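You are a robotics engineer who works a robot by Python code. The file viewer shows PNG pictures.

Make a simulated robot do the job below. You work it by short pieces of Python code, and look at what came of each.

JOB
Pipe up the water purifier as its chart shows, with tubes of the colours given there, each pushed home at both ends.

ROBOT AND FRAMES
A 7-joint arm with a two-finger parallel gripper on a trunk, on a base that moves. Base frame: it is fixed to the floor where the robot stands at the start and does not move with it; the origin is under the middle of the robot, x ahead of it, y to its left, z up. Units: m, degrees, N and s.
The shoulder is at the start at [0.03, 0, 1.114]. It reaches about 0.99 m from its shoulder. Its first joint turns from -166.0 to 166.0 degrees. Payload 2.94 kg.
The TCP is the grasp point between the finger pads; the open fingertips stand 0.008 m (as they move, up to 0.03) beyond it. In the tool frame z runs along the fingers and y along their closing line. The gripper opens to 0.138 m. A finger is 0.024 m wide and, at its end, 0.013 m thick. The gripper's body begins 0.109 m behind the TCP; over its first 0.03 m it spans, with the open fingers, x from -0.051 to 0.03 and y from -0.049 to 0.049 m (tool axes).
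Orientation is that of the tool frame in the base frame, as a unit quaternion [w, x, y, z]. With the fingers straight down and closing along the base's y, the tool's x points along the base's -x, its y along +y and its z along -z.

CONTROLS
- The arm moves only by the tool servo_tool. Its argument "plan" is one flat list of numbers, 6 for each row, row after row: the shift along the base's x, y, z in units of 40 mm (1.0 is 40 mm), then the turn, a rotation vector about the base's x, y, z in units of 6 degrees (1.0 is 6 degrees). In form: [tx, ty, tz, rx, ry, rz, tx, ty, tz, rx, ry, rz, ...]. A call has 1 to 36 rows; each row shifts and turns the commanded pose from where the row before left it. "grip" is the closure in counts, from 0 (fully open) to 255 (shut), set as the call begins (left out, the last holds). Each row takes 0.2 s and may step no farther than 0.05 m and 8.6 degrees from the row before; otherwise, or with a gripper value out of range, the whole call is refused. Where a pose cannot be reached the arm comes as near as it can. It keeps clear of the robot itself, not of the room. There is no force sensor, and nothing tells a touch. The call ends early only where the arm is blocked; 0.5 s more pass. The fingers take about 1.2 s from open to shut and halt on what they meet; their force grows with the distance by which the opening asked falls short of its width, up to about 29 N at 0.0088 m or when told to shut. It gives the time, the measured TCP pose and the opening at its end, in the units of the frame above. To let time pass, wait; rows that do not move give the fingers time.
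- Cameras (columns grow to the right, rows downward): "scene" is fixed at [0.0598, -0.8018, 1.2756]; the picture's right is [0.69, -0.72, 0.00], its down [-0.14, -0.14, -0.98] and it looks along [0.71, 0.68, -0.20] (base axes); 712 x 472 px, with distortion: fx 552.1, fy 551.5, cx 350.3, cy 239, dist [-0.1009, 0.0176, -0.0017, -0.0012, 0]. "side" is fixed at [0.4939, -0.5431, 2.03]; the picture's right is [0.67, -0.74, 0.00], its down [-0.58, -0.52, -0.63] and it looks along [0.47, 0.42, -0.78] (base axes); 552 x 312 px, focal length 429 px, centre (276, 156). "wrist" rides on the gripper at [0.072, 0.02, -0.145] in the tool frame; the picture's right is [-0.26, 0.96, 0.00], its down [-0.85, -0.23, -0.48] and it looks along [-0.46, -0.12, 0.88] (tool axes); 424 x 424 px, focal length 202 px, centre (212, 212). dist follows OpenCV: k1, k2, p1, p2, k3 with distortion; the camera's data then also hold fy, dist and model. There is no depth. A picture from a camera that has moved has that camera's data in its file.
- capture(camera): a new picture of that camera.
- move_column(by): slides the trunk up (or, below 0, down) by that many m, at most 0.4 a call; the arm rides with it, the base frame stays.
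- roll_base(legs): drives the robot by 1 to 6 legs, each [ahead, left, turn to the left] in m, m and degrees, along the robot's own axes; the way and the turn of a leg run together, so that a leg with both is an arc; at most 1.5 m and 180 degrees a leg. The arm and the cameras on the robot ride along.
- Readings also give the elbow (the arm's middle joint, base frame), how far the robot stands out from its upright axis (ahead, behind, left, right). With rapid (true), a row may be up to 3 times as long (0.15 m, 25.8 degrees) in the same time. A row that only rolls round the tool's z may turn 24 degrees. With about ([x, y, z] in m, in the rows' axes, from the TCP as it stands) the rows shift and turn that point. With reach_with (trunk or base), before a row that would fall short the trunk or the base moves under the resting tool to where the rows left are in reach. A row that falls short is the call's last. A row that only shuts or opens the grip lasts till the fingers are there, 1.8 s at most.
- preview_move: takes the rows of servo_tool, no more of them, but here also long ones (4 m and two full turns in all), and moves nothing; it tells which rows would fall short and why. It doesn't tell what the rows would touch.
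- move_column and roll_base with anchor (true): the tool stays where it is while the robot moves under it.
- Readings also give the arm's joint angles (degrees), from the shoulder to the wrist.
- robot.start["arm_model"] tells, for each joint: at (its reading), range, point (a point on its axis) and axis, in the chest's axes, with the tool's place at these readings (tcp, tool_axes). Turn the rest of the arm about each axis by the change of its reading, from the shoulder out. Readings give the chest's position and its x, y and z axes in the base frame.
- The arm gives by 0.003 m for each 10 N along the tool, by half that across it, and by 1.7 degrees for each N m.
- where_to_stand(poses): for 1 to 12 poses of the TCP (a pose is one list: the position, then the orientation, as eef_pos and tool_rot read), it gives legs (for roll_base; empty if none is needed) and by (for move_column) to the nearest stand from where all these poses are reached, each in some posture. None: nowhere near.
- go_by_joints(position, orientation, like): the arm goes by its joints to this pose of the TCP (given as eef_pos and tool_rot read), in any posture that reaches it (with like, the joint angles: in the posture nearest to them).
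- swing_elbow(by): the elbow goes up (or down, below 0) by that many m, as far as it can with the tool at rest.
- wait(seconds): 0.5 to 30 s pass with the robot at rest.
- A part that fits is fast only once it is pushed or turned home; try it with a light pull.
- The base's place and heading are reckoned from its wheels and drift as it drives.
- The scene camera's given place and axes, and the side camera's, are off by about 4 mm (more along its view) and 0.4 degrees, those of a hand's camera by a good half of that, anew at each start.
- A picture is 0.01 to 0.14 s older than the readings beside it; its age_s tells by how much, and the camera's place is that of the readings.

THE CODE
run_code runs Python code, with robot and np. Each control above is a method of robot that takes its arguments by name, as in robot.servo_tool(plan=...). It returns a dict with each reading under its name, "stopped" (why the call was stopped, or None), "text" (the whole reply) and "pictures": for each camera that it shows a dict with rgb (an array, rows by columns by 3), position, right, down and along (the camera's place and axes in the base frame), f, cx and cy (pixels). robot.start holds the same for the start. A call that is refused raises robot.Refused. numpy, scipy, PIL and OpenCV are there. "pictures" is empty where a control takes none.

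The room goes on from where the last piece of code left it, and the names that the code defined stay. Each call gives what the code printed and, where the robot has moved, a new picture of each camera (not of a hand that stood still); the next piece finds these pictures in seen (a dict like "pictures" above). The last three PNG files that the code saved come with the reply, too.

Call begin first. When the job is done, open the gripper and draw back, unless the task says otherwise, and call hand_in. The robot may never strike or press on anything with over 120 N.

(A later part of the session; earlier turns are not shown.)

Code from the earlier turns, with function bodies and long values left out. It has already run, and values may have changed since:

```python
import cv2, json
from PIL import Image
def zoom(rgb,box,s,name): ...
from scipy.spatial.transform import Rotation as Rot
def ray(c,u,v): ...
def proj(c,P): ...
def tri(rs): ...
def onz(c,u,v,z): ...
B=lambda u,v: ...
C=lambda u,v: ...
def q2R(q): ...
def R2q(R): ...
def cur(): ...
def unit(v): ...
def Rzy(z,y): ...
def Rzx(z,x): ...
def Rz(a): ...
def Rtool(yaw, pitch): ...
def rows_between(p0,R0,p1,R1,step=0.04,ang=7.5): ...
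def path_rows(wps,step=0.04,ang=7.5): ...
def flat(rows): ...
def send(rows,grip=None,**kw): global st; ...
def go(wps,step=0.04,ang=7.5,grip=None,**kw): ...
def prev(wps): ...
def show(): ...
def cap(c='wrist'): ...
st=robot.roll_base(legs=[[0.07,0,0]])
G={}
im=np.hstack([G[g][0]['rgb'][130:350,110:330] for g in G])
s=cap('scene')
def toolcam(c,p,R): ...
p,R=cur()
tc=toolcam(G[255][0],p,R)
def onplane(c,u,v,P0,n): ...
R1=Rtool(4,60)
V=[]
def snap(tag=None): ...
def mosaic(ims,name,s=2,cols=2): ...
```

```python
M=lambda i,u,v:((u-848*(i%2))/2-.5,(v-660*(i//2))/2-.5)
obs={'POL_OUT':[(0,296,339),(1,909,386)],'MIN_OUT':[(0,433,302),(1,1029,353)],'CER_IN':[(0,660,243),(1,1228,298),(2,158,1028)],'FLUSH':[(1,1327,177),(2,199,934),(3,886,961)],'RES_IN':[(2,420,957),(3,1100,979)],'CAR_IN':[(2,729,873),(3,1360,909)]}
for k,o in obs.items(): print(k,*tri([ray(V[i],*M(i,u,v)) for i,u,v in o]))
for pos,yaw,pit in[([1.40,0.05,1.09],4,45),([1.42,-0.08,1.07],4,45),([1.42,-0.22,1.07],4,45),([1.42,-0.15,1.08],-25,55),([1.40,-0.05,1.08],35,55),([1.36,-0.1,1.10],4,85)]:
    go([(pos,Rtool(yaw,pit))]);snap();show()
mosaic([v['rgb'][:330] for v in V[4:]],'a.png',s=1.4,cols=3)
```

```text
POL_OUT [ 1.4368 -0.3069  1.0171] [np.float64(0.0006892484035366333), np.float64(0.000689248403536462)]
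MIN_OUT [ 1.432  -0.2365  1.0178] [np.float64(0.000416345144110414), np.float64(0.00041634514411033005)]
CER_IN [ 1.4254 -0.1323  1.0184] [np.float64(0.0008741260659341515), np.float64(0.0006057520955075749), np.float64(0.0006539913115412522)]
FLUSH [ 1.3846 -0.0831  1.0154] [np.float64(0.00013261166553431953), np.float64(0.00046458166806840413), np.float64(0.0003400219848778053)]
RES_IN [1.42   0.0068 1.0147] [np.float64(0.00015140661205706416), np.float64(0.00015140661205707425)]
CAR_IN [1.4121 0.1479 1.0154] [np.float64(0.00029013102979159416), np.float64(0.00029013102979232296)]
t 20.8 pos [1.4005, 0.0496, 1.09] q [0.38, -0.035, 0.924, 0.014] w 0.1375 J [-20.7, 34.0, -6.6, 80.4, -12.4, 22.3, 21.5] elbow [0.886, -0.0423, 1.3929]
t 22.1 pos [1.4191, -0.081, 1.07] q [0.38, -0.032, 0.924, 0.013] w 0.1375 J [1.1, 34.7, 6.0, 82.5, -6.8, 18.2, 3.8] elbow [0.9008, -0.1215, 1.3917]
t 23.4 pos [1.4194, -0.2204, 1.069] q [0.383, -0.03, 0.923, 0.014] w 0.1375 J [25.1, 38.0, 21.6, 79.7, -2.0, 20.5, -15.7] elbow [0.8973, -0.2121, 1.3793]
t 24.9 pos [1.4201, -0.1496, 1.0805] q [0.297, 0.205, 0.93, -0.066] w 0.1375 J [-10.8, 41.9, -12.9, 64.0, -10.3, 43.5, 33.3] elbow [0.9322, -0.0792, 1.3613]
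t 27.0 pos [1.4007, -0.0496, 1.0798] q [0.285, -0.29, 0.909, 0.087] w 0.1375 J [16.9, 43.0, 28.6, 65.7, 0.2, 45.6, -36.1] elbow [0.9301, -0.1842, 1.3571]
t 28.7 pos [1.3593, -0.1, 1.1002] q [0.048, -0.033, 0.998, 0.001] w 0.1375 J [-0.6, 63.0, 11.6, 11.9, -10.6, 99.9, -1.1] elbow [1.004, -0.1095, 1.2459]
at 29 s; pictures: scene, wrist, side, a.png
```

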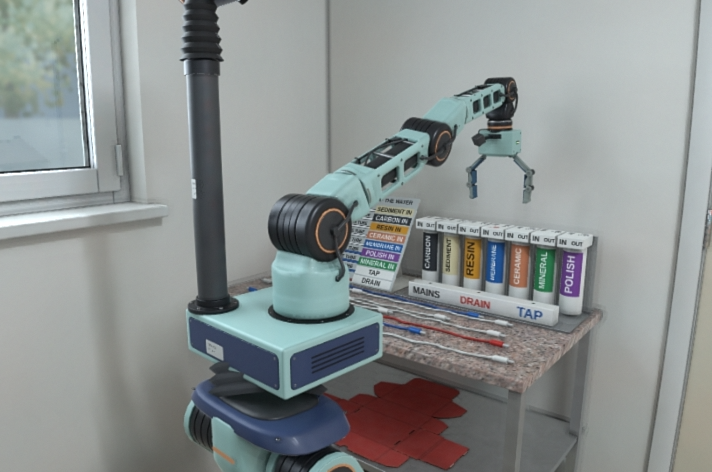

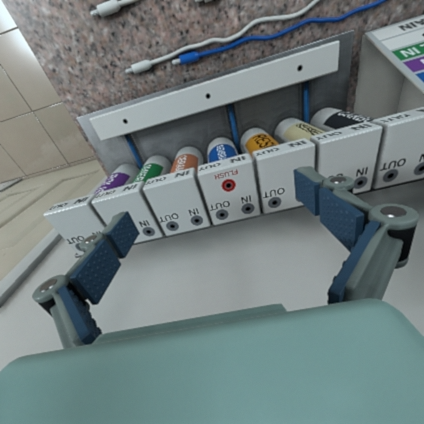

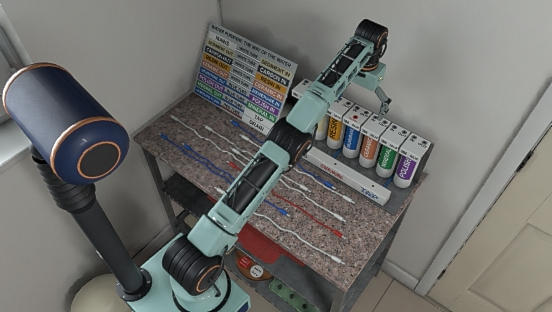

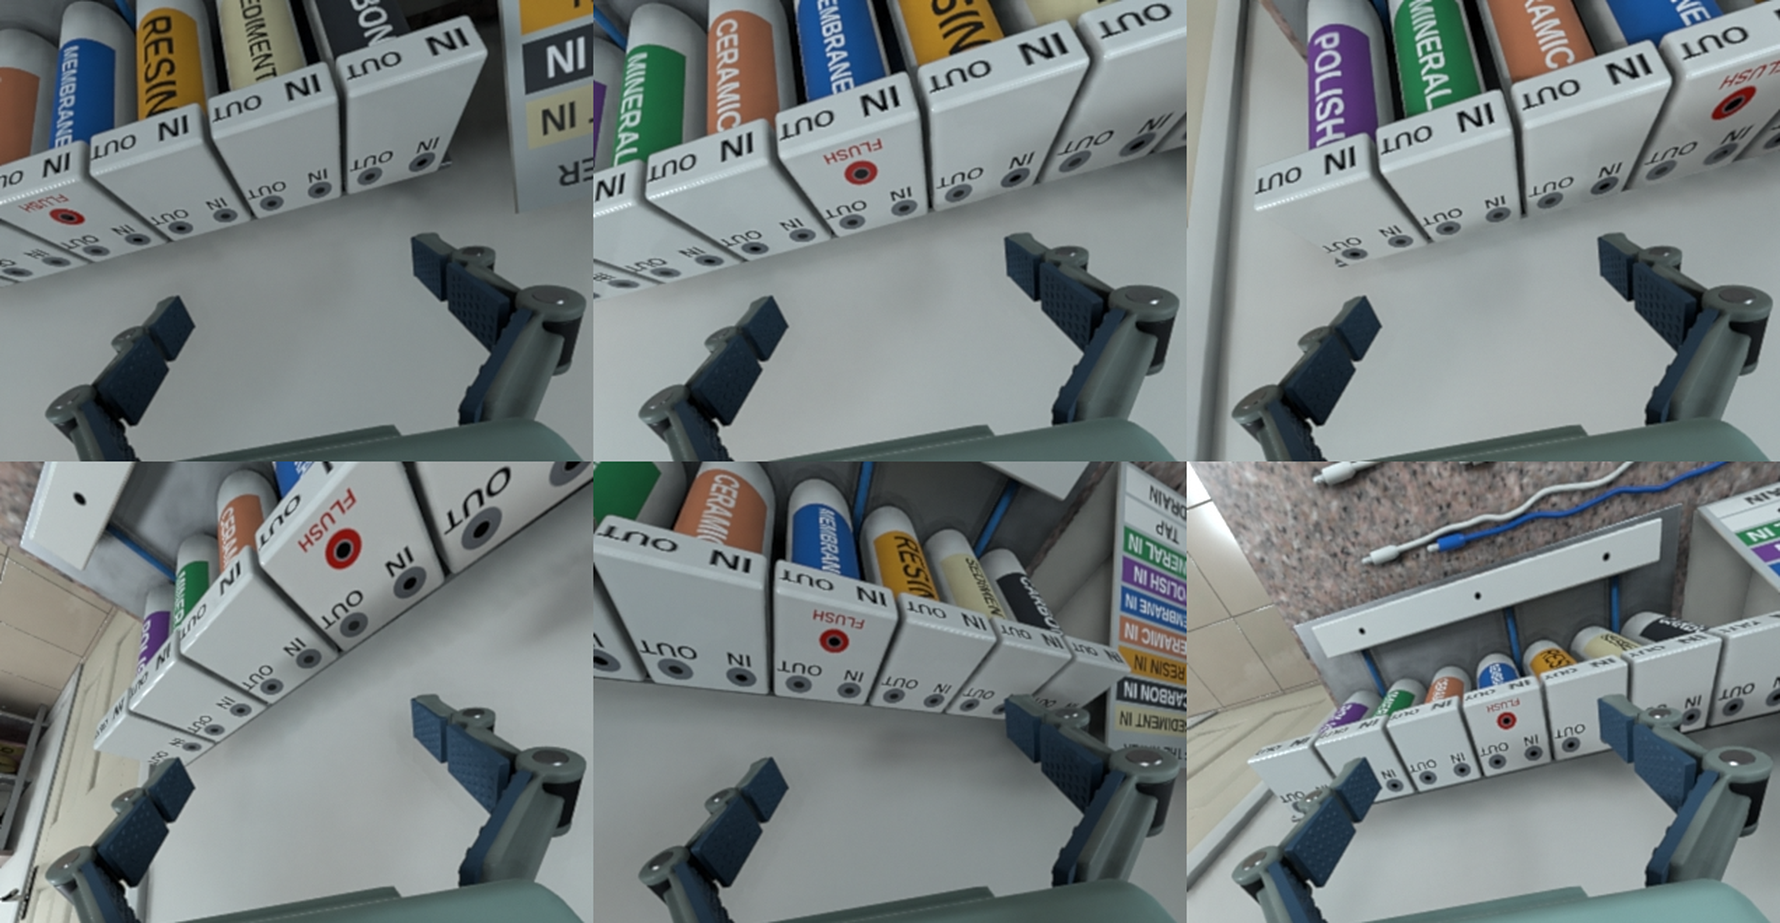

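```python
go([([1.2,0.1,1.10],Rtool(15,55)),([1.22,0.33,0.99],Rtool(10,50))]);c=snap('chart');show()
Image.fromarray(c['rgb'][::-1,::-1]).resize((1272,1272),Image.LANCZOS).save('b.png')
go([([1.18,0.1,0.97],Rtool(4,55))])
for pos,yaw,pit in[([1.29,0.04,0.91],4,55),([1.30,-0.09,0.91],4,55),([1.31,-0.22,0.91],4,55),([1.25,-0.15,0.90],4,80)]:
    go([(pos,Rtool(yaw,pit))]);snap();show()
mosaic([v['rgb'][:330] for v in V[11:]],'a.png',s=2,cols=2)
```

```text
t 32.3 pos [1.2202, 0.3306, 0.9904] q [0.338, -0.081, 0.937, 0.029] w 0.1375 J [-49.1, 40.1, -1.3, 84.0, -46.6, 31.6, 73.5] elbow [0.8396, 0.0768, 1.3662]
t 35.3 pos [1.2902, 0.0396, 0.9091] q [0.298, -0.033, 0.954, 0.012] w 0.1375 J [-20.5, 36.7, -3.4, 104.4, -49.1, 7.7, 61.1] elbow [0.8979, -0.0343, 1.3825]
t 36.5 pos [1.3002, -0.0912, 0.9103] q [0.304, -0.035, 0.952, 0.009] w 0.1375 J [3.6, 35.3, 7.7, 107.4, -51.0, 3.5, 46.7] elbow [0.9051, -0.1286, 1.3876]
t 37.7 pos [1.3097, -0.2201, 0.9108] q [0.297, -0.034, 0.954, 0.013] w 0.1375 J [38.6, 43.0, 34.8, 101.8, -53.9, 12.2, 27.4] elbow [0.8877, -0.2694, 1.3626]
t 39.0 pos [1.2492, -0.1495, 0.8994] q [0.089, -0.034, 0.995, -0.001] w 0.1375 J [32.0, 46.2, 42.3, 93.5, -41.6, 45.5, 22.2] elbow [0.9143, -0.247, 1.3478]
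at 39 s; pictures: scene, wrist, side, b.png, a.png
```

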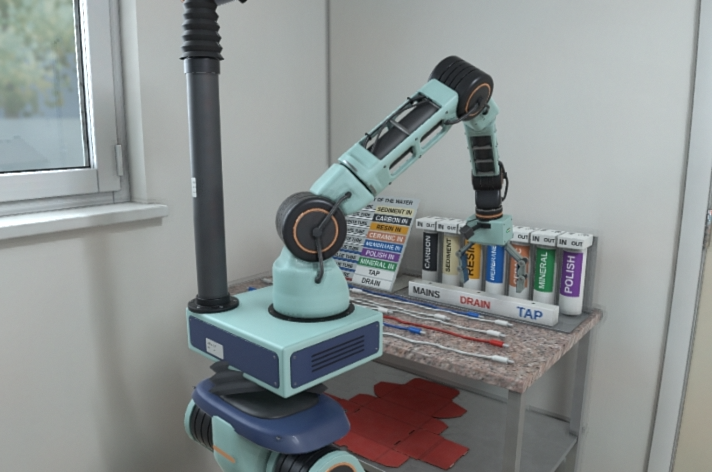

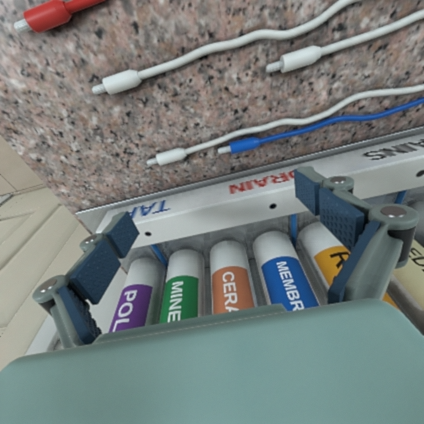

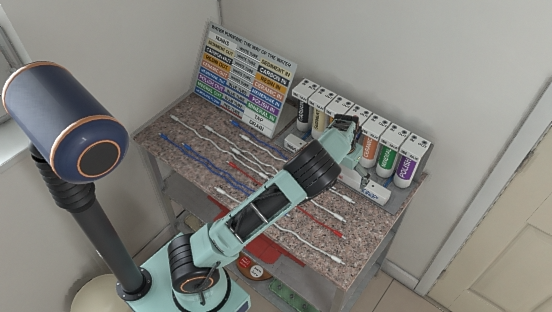

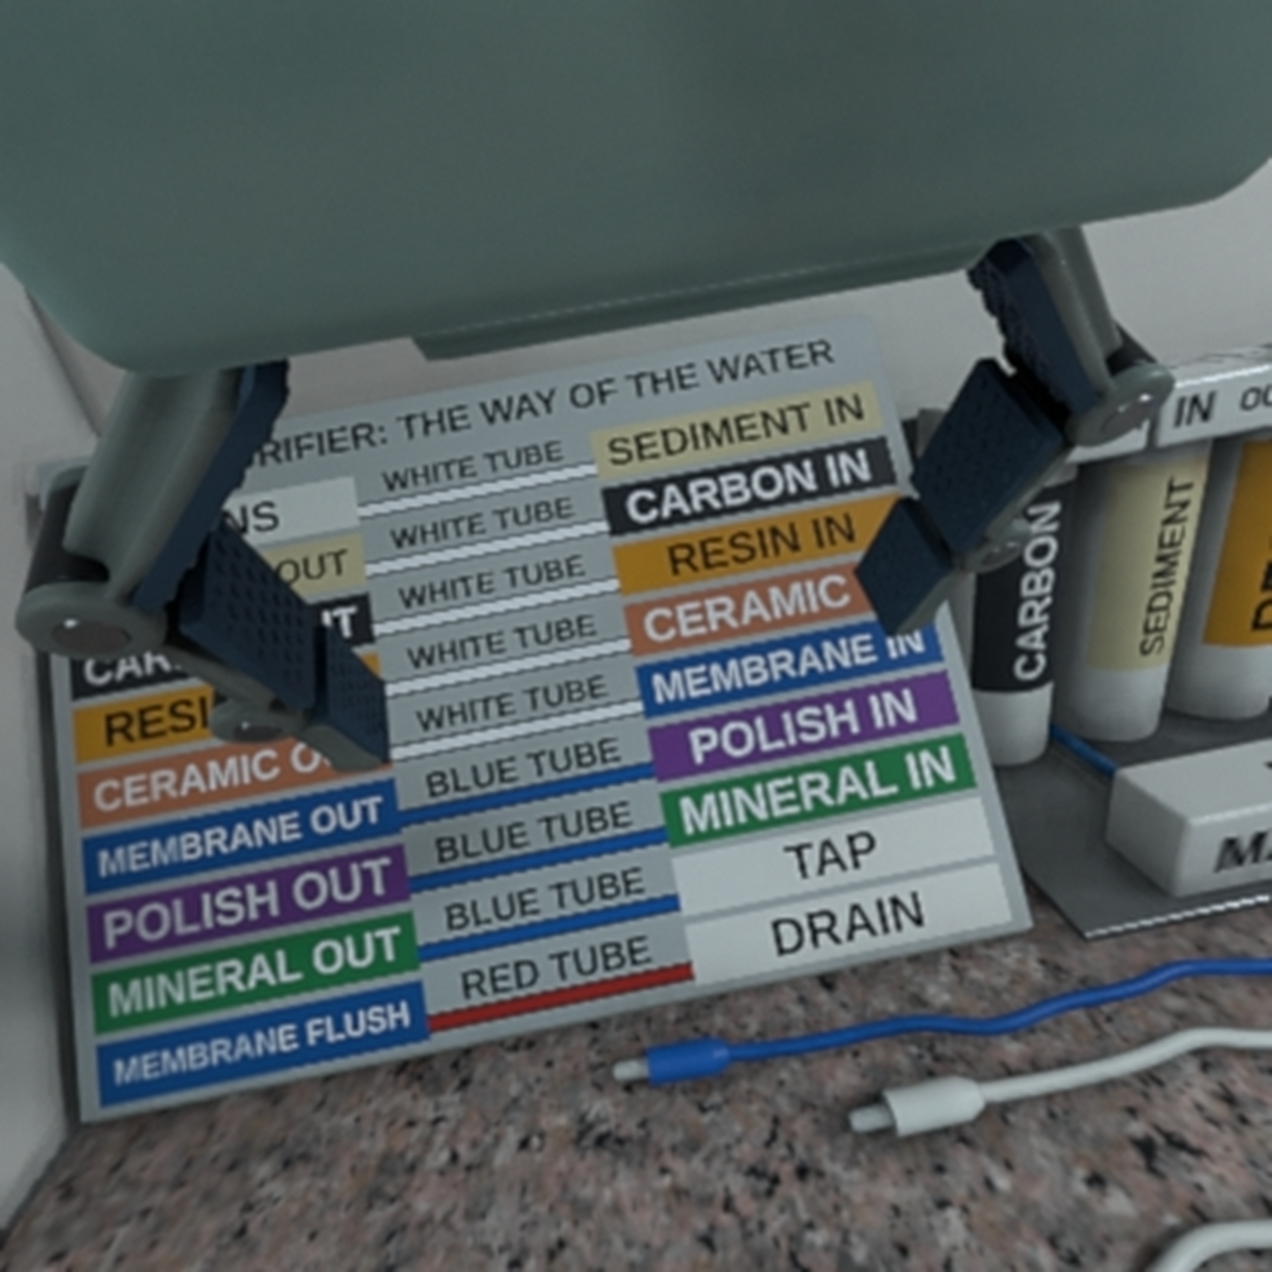

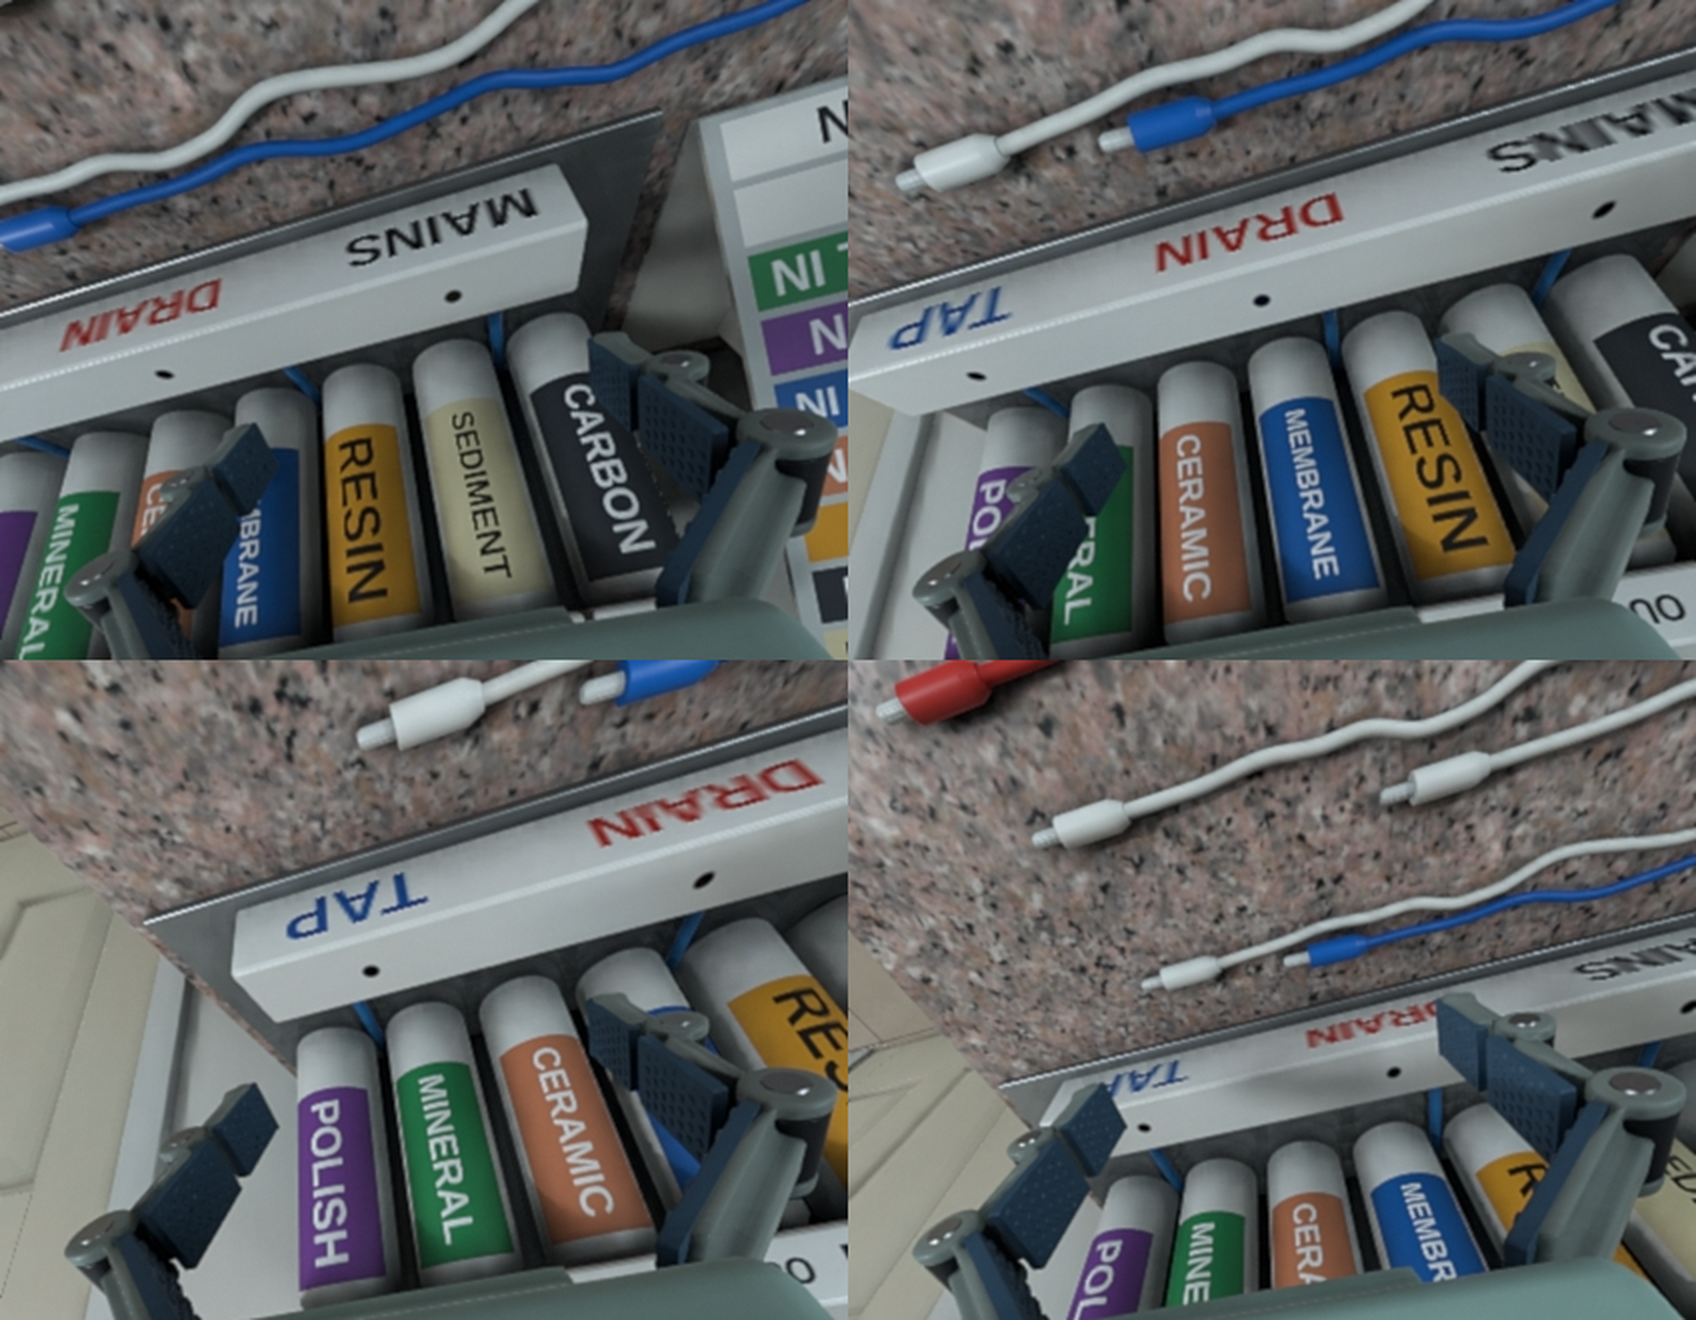

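```python
for v in V:
    t=toolcam(v,v['p'],v['R']);print(t['position'],t['along'],t['right'])
names=['CAR','SED','RES','MEM','CER','MIN','POL']
ey=unit([1.4121-1.4368,0.1479+0.3069,0]);ex=np.cross(ey,[0,0,1])
PORT={}
for i,n in enumerate(names):
    for j,io in enumerate(['IN','OUT']):
        PORT[n+'_'+io]=np.array([1.4121,0.1479,1.016])-ey*(0.07*i+0.035*j)
PORT['FLUSH']=np.array([1.3846,-0.0831,1.016])
M2=lambda i,u,v:((u-848*(i%2))/2-.5,(v-660*(i//2))/2-.5)
for k,o in {'MAINS':[(0,453,296),(1,1603,209)],'DRAIN':[(0,164,374),(1,1261,300),(2,704,879),(3,1393,1072)],'TAP':[(1,976,376),(2,371,971),(3,1144,1127)]}.items():
    PORT[k],e=tri([ray(V[11+i],*M2(i,u,v)) for i,u,v in o]);print(k,PORT[k],e)
from scipy import ndimage as ndi
def ortho(c,P0,e1,e2,half=0.015,res=0.00025,half2=None):
    h2=half if half2 is None else half2
    a=np.arange(-half,half+res/2,res);b=np.arange(-h2,h2+res/2,res)
    A,Bq=np.meshgrid(a,b)
    P=np.array(P0)+A[...,None]*np.array(e1)+Bq[...,None]*np.array(e2)
    uv=proj(c,P.reshape(-1,3)).reshape(*A.shape,2).astype(np.float32)
    return cv2.remap(c['rgb'],uv[...,0],uv[...,1],cv2.INTER_CUBIC),P
def findport(c,P0,half=0.009):
    uv=proj(c,P0)[0]
    if not(8<uv[0]<416 and 8<uv[1]<300) or (P0-c['position'])@c['along']<0.03:return None
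    im,P=ortho(c,P0,-ey,-ex,half)
    g=im.max(2).astype(float);gs=ndi.gaussian_filter(g,6)
    iy,ix=np.unravel_index(np.argmin(gs[16:-16,16:-16]),gs[16:-16,16:-16].shape);iy+=16;ix+=16
    yy,xx=np.mgrid[:g.shape[0],:g.shape[1]]
    for _ in range(4):
        rr=np.hypot(yy-iy,xx-ix);ring=np.median(g[(rr>20)&(rr<26)]);lo=np.median(g[rr<6])
        w=np.clip((ring-g)/(ring-lo+1e-6)-0.25,0,0.6)*(rr<22)
        if w.sum()<1:return None
        iy,ix=(w*yy).sum()/w.sum(),(w*xx).sum()/w.sum()
    Pp=P[0,0]+(-ey)*ix*0.00025+(-ex)*iy*0.00025
    return proj(c,Pp)[0],Pp,ring-lo,w.sum()/0.6*0.0625,np.std(g[(rr>20)&(rr<26)])
OB=[];tiles=[]
for vi,v in enumerate(V):
    for k,P0 in PORT.items():
        f=findport(v,P0)
        if f is None:continue
        d=unit(P0-v['position'])
        if f[2]>25 and 22<f[3]<60 and d[2]<-0.35 and f[4]<0.3*f[2]:
            OB.append((vi,k,f[0]));tiles.append(ortho(v,f[1],-ey,-ex,0.011)[0])
print(len(OB));mosaic(tiles,'a.png',s=1,cols=14)
```

```text
[ 0.0717  0.0204 -0.146 ] [-0.4605 -0.1238  0.8789] [-0.2627  0.9649 -0.0019]
[ 0.0719  0.0196 -0.1444] [-0.4591 -0.1252  0.8795] [-0.263   0.9648  0.0001]
[ 0.0705  0.0198 -0.1454] [-0.4587 -0.1247  0.8798] [-0.2629  0.9648 -0.0005]
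[ 0.0705  0.0183 -0.1447] [-0.4573 -0.1231  0.8808] [-0.2614  0.9651 -0.0008]
[ 0.0734  0.0187 -0.1436] [-0.4587 -0.1254  0.8797] [-0.2625  0.9649  0.0007]
[ 0.0722  0.0206 -0.1449] [-0.461  -0.1285  0.8781] [-0.2648  0.9644  0.0021]
[ 0.0715  0.0203 -0.1454] [-0.4615 -0.1229  0.8786] [-0.2618  0.965  -0.0025]
[ 0.0701  0.0221 -0.1443] [-0.458  -0.1204  0.8807] [-0.2588  0.9659 -0.0026]
[ 0.0722  0.0191 -0.144 ] [-0.4594 -0.1278  0.879 ] [-0.2627  0.9648  0.0029]
[ 0.0705  0.0184 -0.1446] [-0.4595 -0.1239  0.8795] [-0.2633  0.9648 -0.0017]
[ 0.0702  0.0199 -0.145 ] [-0.4575 -0.1262  0.8802] [-0.264   0.9646  0.0011]
[ 0.0711  0.0201 -0.146 ] [-0.4616 -0.1251  0.8782] [-0.2618  0.9652 -0.0001]
[ 0.0705  0.0199 -0.1448] [-0.4572 -0.1255  0.8805] [-0.2617  0.965   0.0018]
[ 0.0715  0.0206 -0.1442] [-0.4573 -0.1257  0.8805] [-0.2638  0.9645  0.0007]
[ 0.0697  0.0205 -0.1448] [-0.4583 -0.1272  0.8796] [-0.2637  0.9646  0.0022]
MAINS [1.291  0.0629 0.85  ] [np.float64(0.0003809412125941115), np.float64(0.00038094121259408707)]
DRAIN [ 1.2982 -0.0875  0.8515] [np.float64(0.0002824427898926842), np.float64(0.00044558723683084747), np.float64(0.0008816813425261922), np.float64(0.0012334242931659148)]
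TAP [ 1.3058 -0.2354  0.8527] [np.float64(0.0005209763016940382), np.float64(0.0007202155915039586), np.float64(0.0011954970162936828)]
108
at 39 s; pictures: a.png
```

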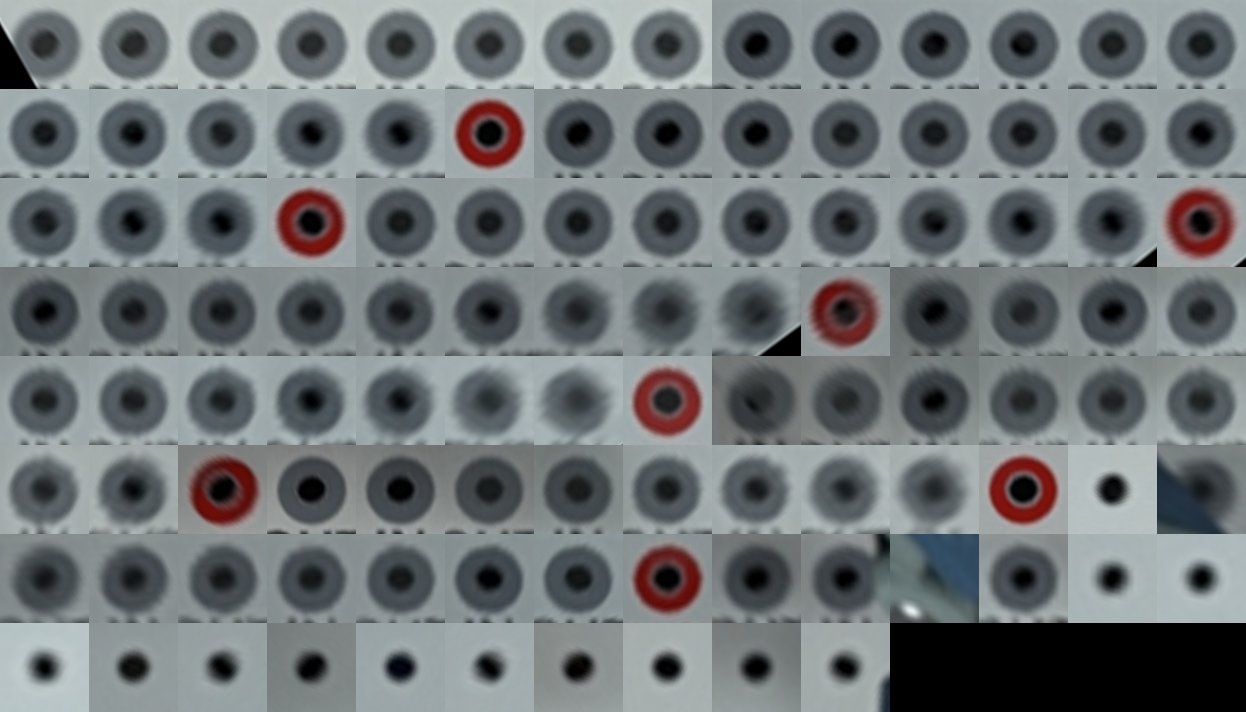

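```python
from scipy.optimize import least_squares
def CR(c): 
    U,_,Vt=np.linalg.svd(np.stack([c['right'],c['down'],c['along']],1));return U@Vt
tcs=[toolcam(v,v['p'],v['R']) for v in V]
Tpos=np.mean([t['position'] for t in tcs],0);TR=Rot.from_matrix([CR(t) for t in tcs]).mean().as_matrix()
print(Tpos,TR)
def mkcam(pos,Rc,base):
    d=dict(base);d['position']=pos;d['right'],d['down'],d['along']=Rc.T;return d
keys=list(PORT)
def fit(src,free_f=False):
    def cams(x):
        out=[]
        for v in V:
            if src=='pic':pos,Rc=np.array(v['position']),CR(v)
            else:pos,Rc=v['p']+v['R']@Tpos,v['R']@TR
            c=mkcam(pos+Rc@x[:3],Rc@Rot.from_rotvec(x[3:6]).as_matrix(),{'f':202+x[6],'cx':212,'cy':212})
            out.append(c)
        return out
    def res(x):
        cs=cams(x);P=x[7:].reshape(-1,3)
        r=[proj(cs[vi],P[keys.index(k)])[0]-uv for vi,k,uv in OB]
        return np.concatenate([np.ravel(r),x[:3]/0.003*0.3,x[3:6]/0.005*0.3,[x[6]*(0.1 if free_f else 100)]])
    x0=np.concatenate([np.zeros(7),np.ravel([PORT[k] for k in keys])])
    s=least_squares(res,x0,loss='soft_l1',f_scale=0.4,x_scale=np.r_[[1e-3]*6,1,[1e-3]*(3*len(keys))])
    r=res(s.x)[:2*len(OB)].reshape(-1,2)
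    print(src,s.x[:3]*1000,np.degrees(s.x[3:6]),s.x[6],'med',np.median(np.linalg.norm(r,axis=1)))
    for vi in range(len(V)):
        m=[i for i,o in enumerate(OB) if o[0]==vi]
        if m:print(vi,len(m),np.median(r[m],0),end=' | ')
    print()
    return s.x
xa=fit('pic');xb=fit('eef');xc=fit('pic',True)
for k,P in zip(keys,xa[7:].reshape(-1,3)):print(k,P)
```

```text
[ 0.0712  0.0199 -0.1448] [[-0.2626 -0.8487 -0.459 ]
 [ 0.9649 -0.2309 -0.125 ]
 [ 0.0001 -0.4758  0.8796]]
pic [-0.4196 -0.3546  4.306 ] [-0.215   0.1207 -0.0927] -7.872790214141415e-05 med 0.7762816252918485
0 8 [ 0.1984 -0.2787] | 1 12 [1.5328 0.1114] | 2 12 [0.3347 0.2423] | 3 10 [-0.6914 -0.8178] | 4 10 [0.2178 0.8462] | 5 12 [ 0.0001 -0.0798] | 6 9 [-0.5286 -0.0507] | 7 10 [-0.5322  0.0546] | 8 9 [-0.0661 -0.2032] | 9 7 [1.4945 0.122 ] | 11 2 [-0.2092 -0.6941] | 12 3 [-0.1111 -0.1117] | 13 2 [-1.1161  0.6642] | 14 2 [0.9164 0.4268] | 
eef [ 1.758  -0.1993 -0.1098] [ 0.0127  0.0339 -0.0315] -7.081526696921168e-05 med 0.606161106034762
0 8 [-0.0773 -0.4588] | 1 12 [ 0.5586 -0.7154] | 2 12 [1.1708 0.8376] | 3 10 [-0.2253 -0.2261] | 4 10 [-0.3804 -0.3614] | 5 12 [-0.2745 -0.0357] | 6 9 [-0.3963  0.6416] | 7 10 [0.0557 0.2599] | 8 9 [0.2126 0.2037] | 9 7 [0.9901 0.001 ] | 11 2 [0.0188 0.2099] | 12 3 [-0.2289  0.2194] | 13 2 [-0.5267 -0.3745] | 14 2 [1.0246 0.0491] | 
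pic [-1.2403 -1.6057  8.8553] [-0.5435  0.2971 -0.0842] -5.739668482457192 med 0.6591945886286676
0 8 [ 0.1708 -0.3417] | 1 12 [1.5598 0.0994] | 2 12 [0.3382 0.1764] | 3 10 [-0.6324 -0.8322] | 4 10 [0.3196 1.0591] | 5 12 [-0.122  -0.0274] | 6 9 [-0.3846 -0.0109] | 7 10 [-0.7116  0.126 ] | 8 9 [-0.404  -0.3032] | 9 7 [0.6461 0.1623] | 11 2 [-0.548  -0.6775] | 12 3 [ 0.0145 -0.0535] | 13 2 [-1.0651  0.8207] | 14 2 [0.7342 0.1169] | 
CAR_IN [1.4159 0.1477 1.0123]
CAR_OUT [1.4185 0.1123 1.0114]
SED_IN [1.4194 0.0767 1.0136]
SED_OUT [1.4214 0.0416 1.0133]
RES_IN [1.4232 0.0067 1.0139]
RES_OUT [ 1.4249 -0.0278  1.0146]
MEM_IN [ 1.4257 -0.0624  1.0161]
MEM_OUT [ 1.4282 -0.0969  1.0156]
CER_IN [ 1.4304 -0.1316  1.0155]
CER_OUT [ 1.4322 -0.1664  1.0157]
MIN_IN [ 1.4343 -0.2013  1.0157]
MIN_OUT [ 1.4365 -0.2363  1.0157]
POL_IN [ 1.4387 -0.2713  1.0155]
POL_OUT [ 1.4408 -0.3062  1.0156]
FLUSH [ 1.3879 -0.082   1.0154]
MAINS [1.2949 0.0625 0.8487]
DRAIN [ 1.3023 -0.0874  0.8498]
TAP [ 1.3127 -0.2377  0.8483]
at 39 s; pictures: none, as the robot has not moved
```

```python
def portmodel(m):
    # m: x0,y0,z,yaw,pitch,io,fx,fy,bx,by,bz,bp
    a=m[3];ex=np.array([np.cos(a),np.sin(a),0]);ey=np.array([-np.sin(a),np.cos(a),0]);O=np.array(m[:3]);P={}
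    for i,n in enumerate(names):
        for j,io in enumerate(['IN','OUT']):P[n+'_'+io]=O-ey*(m[4]*(i-3)+m[5]*(j-.5))
    P['FLUSH']=O+ex*m[6]+ey*m[7]
    for i,k in enumerate(['MAINS','DRAIN','TAP']):P[k]=O+ex*m[8]+ey*(m[9]-m[11]*(i-1))+[0,0,m[10]]
    return P,ex,ey
good=[o for i,o in enumerate(OB) if i not in(83,93,94)]
vids=sorted(set(o[0] for o in good))
def res(x,full=False):
    P,_,_=portmodel(x[6:18]);d=x[18:].reshape(-1,6);r=[];ra=[];rb=[]
    for j,vi in enumerate(vids):
        v=V[vi]
        pos=np.array(v['position'])+d[j,:3];Rc=Rot.from_rotvec(d[j,3:]).as_matrix()@CR(v)  # true nominal-mount pose
        c=mkcam(pos+Rc@x[:3],Rc@Rot.from_rotvec(x[3:6]).as_matrix(),{'f':202,'cx':212,'cy':212})
        oo=[o for o in good if o[0]==vi]
        r.append((proj(c,np.array([P[o[1]] for o in oo]))-np.array([o[2] for o in oo])).ravel())
        ra.append(d[j])
        Rt=Rc@TR.T;pt=pos-Rt@Tpos
        rb.append(np.r_[pt-v['p'],Rot.from_matrix(Rt@v['R'].T).as_rotvec()])
    r=np.concatenate(r);ra=np.array(ra);rb=np.array(rb)
    if full:return r,ra,rb
    sg=np.r_[[0.0006]*3,[0.0015]*3]
    return np.concatenate([r/0.15,(ra/sg).ravel(),(rb/sg).ravel(),x[:3]/0.002,x[3:6]/0.004])
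x0=np.r_[np.zeros(6),1.425,-0.08,1.016,0.055,0.07,0.035,-0.04,0,-0.125,0,-0.166,0.15,np.zeros(6*len(vids))]
s=least_squares(res,x0,loss='soft_l1',f_scale=2,x_scale=1e-3)
r,ra,rb=res(s.x,True)
print('mount',s.x[:3]*1000,np.degrees(s.x[3:6]));print(s.x[6:18],np.degrees(s.x[9]));print('px rms',r.std(),np.median(abs(r)))
print('pic',ra.std(0)*1000,'eef',rb.std(0)*1000)
print(np.sqrt(np.diag(np.linalg.inv(s.jac.T@s.jac)))[:18]*1000)
```

```text
mount [ 0.929  -0.7282  1.4255] [-0.149   0.1152 -0.0387]
[ 1.4258 -0.0783  1.0154  0.0592  0.0699  0.035  -0.0398  0.     -0.1256 -0.0003 -0.1651  0.1499] 3.391282541062905
px rms 0.09359270434527778 0.03629572066135722
pic [0.7344 0.8293 0.9148 0.9797 0.828  1.2   ] eef [0.4089 0.7129 0.5528 1.1077 1.0286 1.1696]
[0.6902 0.6881 0.5633 1.2289 0.9779 0.665  0.5195 0.7047 0.706  1.0583 0.1077 0.0635 0.0823 0.0528 0.2922 0.1858 0.4669 0.2191]
at 39 s; pictures: none, as the robot has not moved
```

```python
MNT=s.x[:6].copy();PM=s.x[6:18].copy();PORT,ex,ey=portmodel(PM);ez=np.array([0,0,1.]);YAW=np.degrees(PM[3]);O=PM[:3].copy()
Tp=Tpos+TR@MNT[:3];TRc=TR@Rot.from_rotvec(MNT[3:6]).as_matrix()   # true camera in tool frame
TC=mkcam(Tp,TRc,{'f':202,'cx':212,'cy':212})
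def fixcam(v):
    Rt=CR(v)@TR.T;pt=np.array(v['position'])-Rt@Tpos
    R=Rot.from_matrix([Rt,v['R']]).mean().as_matrix();p=0.4*pt+0.6*v['p']
    c=mkcam(p+R@Tp,R@TRc,v);c['p'],c['R']=p,R;return c
W=[fixcam(v) for v in V]
def ncc(a,b):
    a=a-a.mean();b=b-b.mean();return (a*b).sum()/np.sqrt((a*a).sum()*(b*b).sum())
def hp(im): g=im.mean(2);return ndi.gaussian_filter(g,1)-ndi.gaussian_filter(g,6)
for i,j,P0 in[(12,14,[1.245,-0.10]),(13,14,[1.23,-0.25]),(11,12,[1.243,0.0]),(9,14,[1.23,-0.25]),(12,13,[1.25,-0.2])]:
    zs=np.arange(0.79,0.81,0.0005)
    sc_=[ncc(hp(ortho(W[i],P0+[z],-ey,-ex,0.025,0.0005,0.008)[0]),hp(ortho(W[j],P0+[z],-ey,-ex,0.025,0.0005,0.008)[0])) for z in zs]
    print(i,j,zs[np.argmax(sc_)],max(sc_))
ims=[ortho(W[i],[1.225,-0.16,0.8065],-ey,-ex,0.06,0.0001,0.022)[0] for i in (12,13,14)]
mosaic(ims,'a.png',1,1)
```

```text
12 14 0.8054999999999983 0.7247859762246736
13 14 0.8074999999999981 0.773524500517303
11 12 0.8004999999999989 0.8293704969480892
9 14 0.7974999999999992 0.8433175919650446
12 13 0.8014999999999988 0.6976484906324368
at 39 s; pictures: a.png
```

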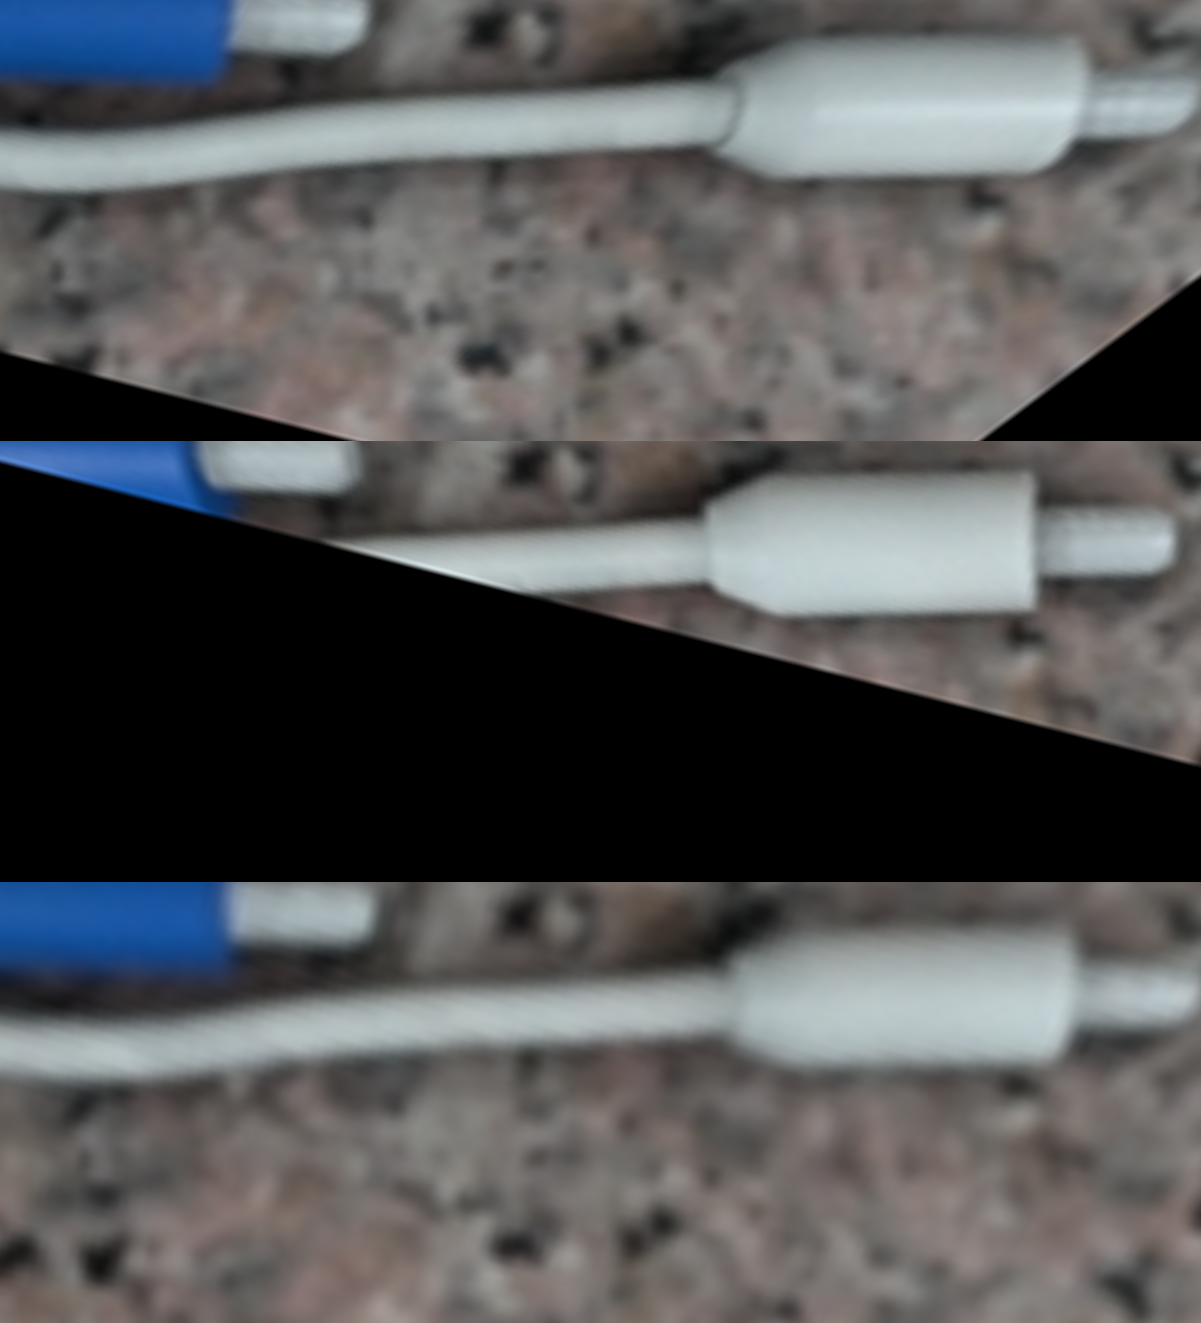

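```python
def snap(tag=None):
    c=dict(cap());c['p'],c['R']=cur();c['tag']=tag;V.append(c);w=fixcam(c);W.append(w);return w
TV=[]
for pos in([1.17,-0.2,0.95],[1.15,-0.03,0.95],[1.13,0.15,0.95],[1.12,0.33,0.95]):
    go([(pos,Rtool(4,98))]);TV.append(snap());show()
def tabmap(cs,z=0.803,c0=(1.14,0.1),hx=0.22,hy=0.48,res=0.0006,vmax=165):
    out=None
    for c in cs:
        im,P=ortho(c,[c0[0],c0[1],z],[0,-1,0],[-1,0,0],hy,res,hx)
        uv=proj(c,P.reshape(-1,3)).reshape(*P.shape[:2],2)
        d=np.linalg.norm(P-c['position'],axis=2)
        u,v=uv[...,0],uv[...,1]
        ok=(u>1)&(u<422)&(v>1)&((v<vmax)|((u>140)&(u<290)&(v<300)))&((P-c['position'])@c['along']>0)
        d[~ok]=9
        if out is None:out=np.zeros_like(im);best=np.full(d.shape,8.)
        m=d<best;out[m]=im[m];best[m]=d[m]
    out=out.copy()
    for y in np.arange(-0.5,0.7,0.1):
        u=int((c0[1]+hy-y)/res);cv2.line(out,(u,0),(u,12),(255,255,0),1);cv2.putText(out,'%.1f'%y,(u+2,24),0,0.5,(255,255,0),1)
    for x in np.arange(0.9,1.5,0.05):
        v=int((c0[0]+hx-x)/res);cv2.line(out,(0,v),(12,v),(255,255,0),1);cv2.putText(out,'%.2f'%x,(14,v+4),0,0.5,(255,255,0),1)
    return out
Image.fromarray(tabmap(TV)).save('a.png')
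for i in range(3):
    a,b=TV[i],TV[i+1];mid=(a['position']+b['position'])/2
    for dx in(-0.05,0.02):
        P0=[mid[0]+dx,mid[1]];zs=np.arange(0.79,0.81,0.0005)
        sc_=[ncc(hp(ortho(a,P0+[z],-ey,-ex,0.025,0.0005)[0]),hp(ortho(b,P0+[z],-ey,-ex,0.025,0.0005)[0])) for z in zs]
        print(i,P0,zs[np.argmax(sc_)],max(sc_))
```

```text
t 40.1 pos [1.1704, -0.199, 0.9521] q [-0.07, -0.034, 0.997, 0.001] w 0.1375 J [38.4, 44.0, 46.4, 88.5, -32.5, 70.3, 11.0] elbow [0.8926, -0.2668, 1.3558]
t 41.5 pos [1.1516, -0.0316, 0.9467] q [-0.071, -0.034, 0.997, -0.006] w 0.1375 J [22.1, 42.4, 47.7, 93.0, -30.8, 67.7, 29.7] elbow [0.9176, -0.1958, 1.3631]
t 43.0 pos [1.1283, 0.1493, 0.9499] q [-0.072, -0.034, 0.997, -0.002] w 0.1375 J [0.6, 47.7, 47.8, 83.1, -30.5, 71.1, 46.5] elbow [0.9507, -0.0984, 1.3397]
t 44.5 pos [1.1227, 0.3304, 0.9515] q [-0.068, -0.036, 0.997, -0.003] w 0.1375 J [-26.7, 62.6, 43.3, 48.8, -31.9, 84.2, 52.8] elbow [0.9553, 0.0501, 1.2564]
0 [np.float64(1.0598031947405107), np.float64(-0.09765752471889388)] 0.798999999999999 0.6072798912143546
0 [np.float64(1.1298031947405107), np.float64(-0.09765752471889388)] 0.798999999999999 0.8200173557258996
1 [np.float64(1.0388511872808197), np.float64(0.07696583433682026)] 0.7984999999999991 0.8303962205416764
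1 [np.float64(1.1088511872808198), np.float64(0.07696583433682026)] 0.798999999999999 0.7482132167491061
2 [np.float64(1.0238310938717636), np.float64(0.2570216294230579)] 0.8004999999999989 0.7995749631096641
2 [np.float64(1.0938310938717637), np.float64(0.2570216294230579)] 0.7999999999999989 0.8590634474440872
at 44 s; pictures: scene, wrist, side, a.png
```

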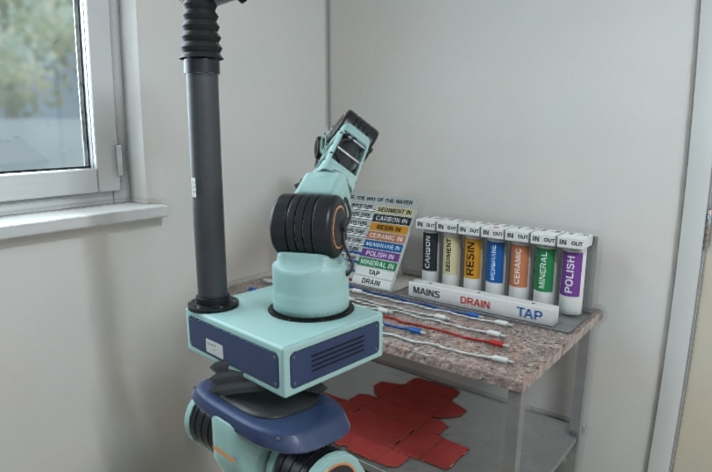

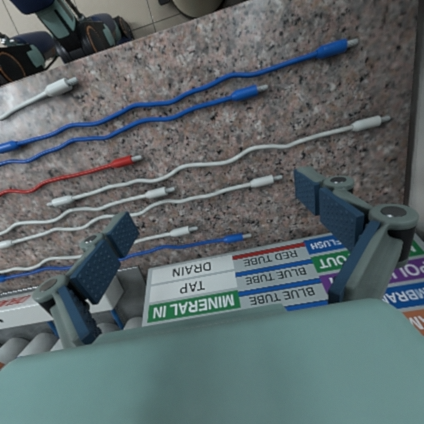

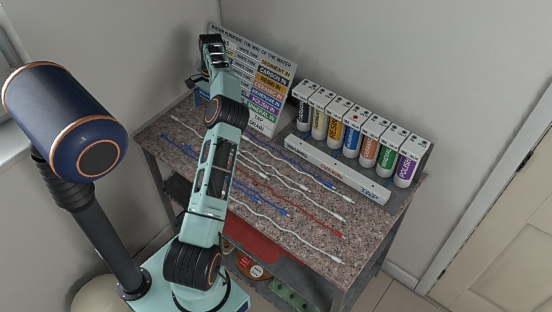

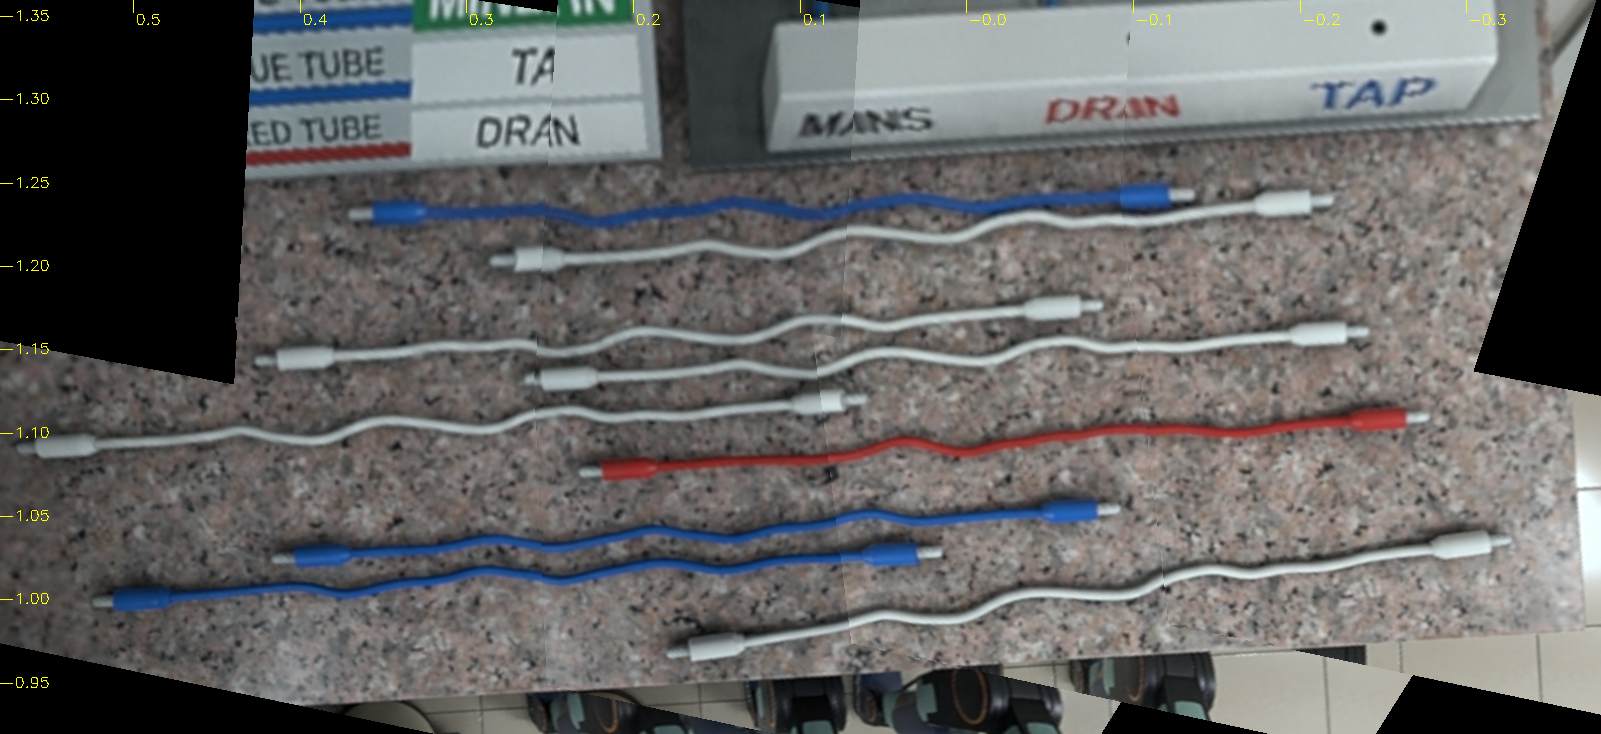

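```python
ZT=0.7995
def overlay(rgb,box,s,lines,cam):
    x0,y0,x1,y1=box
    im=np.array(Image.fromarray(rgb[y0:y1,x0:x1]).resize((int((x1-x0)*s),int((y1-y0)*s)),Image.LANCZOS))
    for pts,col in lines:
        uv=(proj(cam,np.array(pts))+0.5-[x0,y0])*s-0.5
        if len(uv)==1:cv2.circle(im,tuple(int(round(a)) for a in uv[0]),2,col,-1)
        else:cv2.polylines(im,[np.round(uv*16).astype(np.int32)],False,col,1,cv2.LINE_AA,4)
    return im
ims=[]
for g in(180,215,235):
    w=G[g][1];L=[]
    for sg in(-1,1):
        for zt,col in((0.02,(255,255,0)),(0.025,(255,0,0)),(0.03,(0,255,0))):
            L.append(([[0.012,sg*w/2,-0.01],[0.012,sg*w/2,zt],[-0.012,sg*w/2,zt],[-0.012,sg*w/2,-0.01]] if sg<0 else [[0.012,sg*w/2,-0.01],[0.012,sg*w/2,zt],[0.012,sg*w/2+0.013,zt]],col))
    ims.append(overlay(G[g][0]['rgb'],(150,165,260,245),8,L,TC))
ims.append(overlay(G[215][0]['rgb'],(150,165,260,245),8,[],TC))
mosaic(ims,'a.png',1,2)
```

```text
at 44 s; pictures: a.png
```

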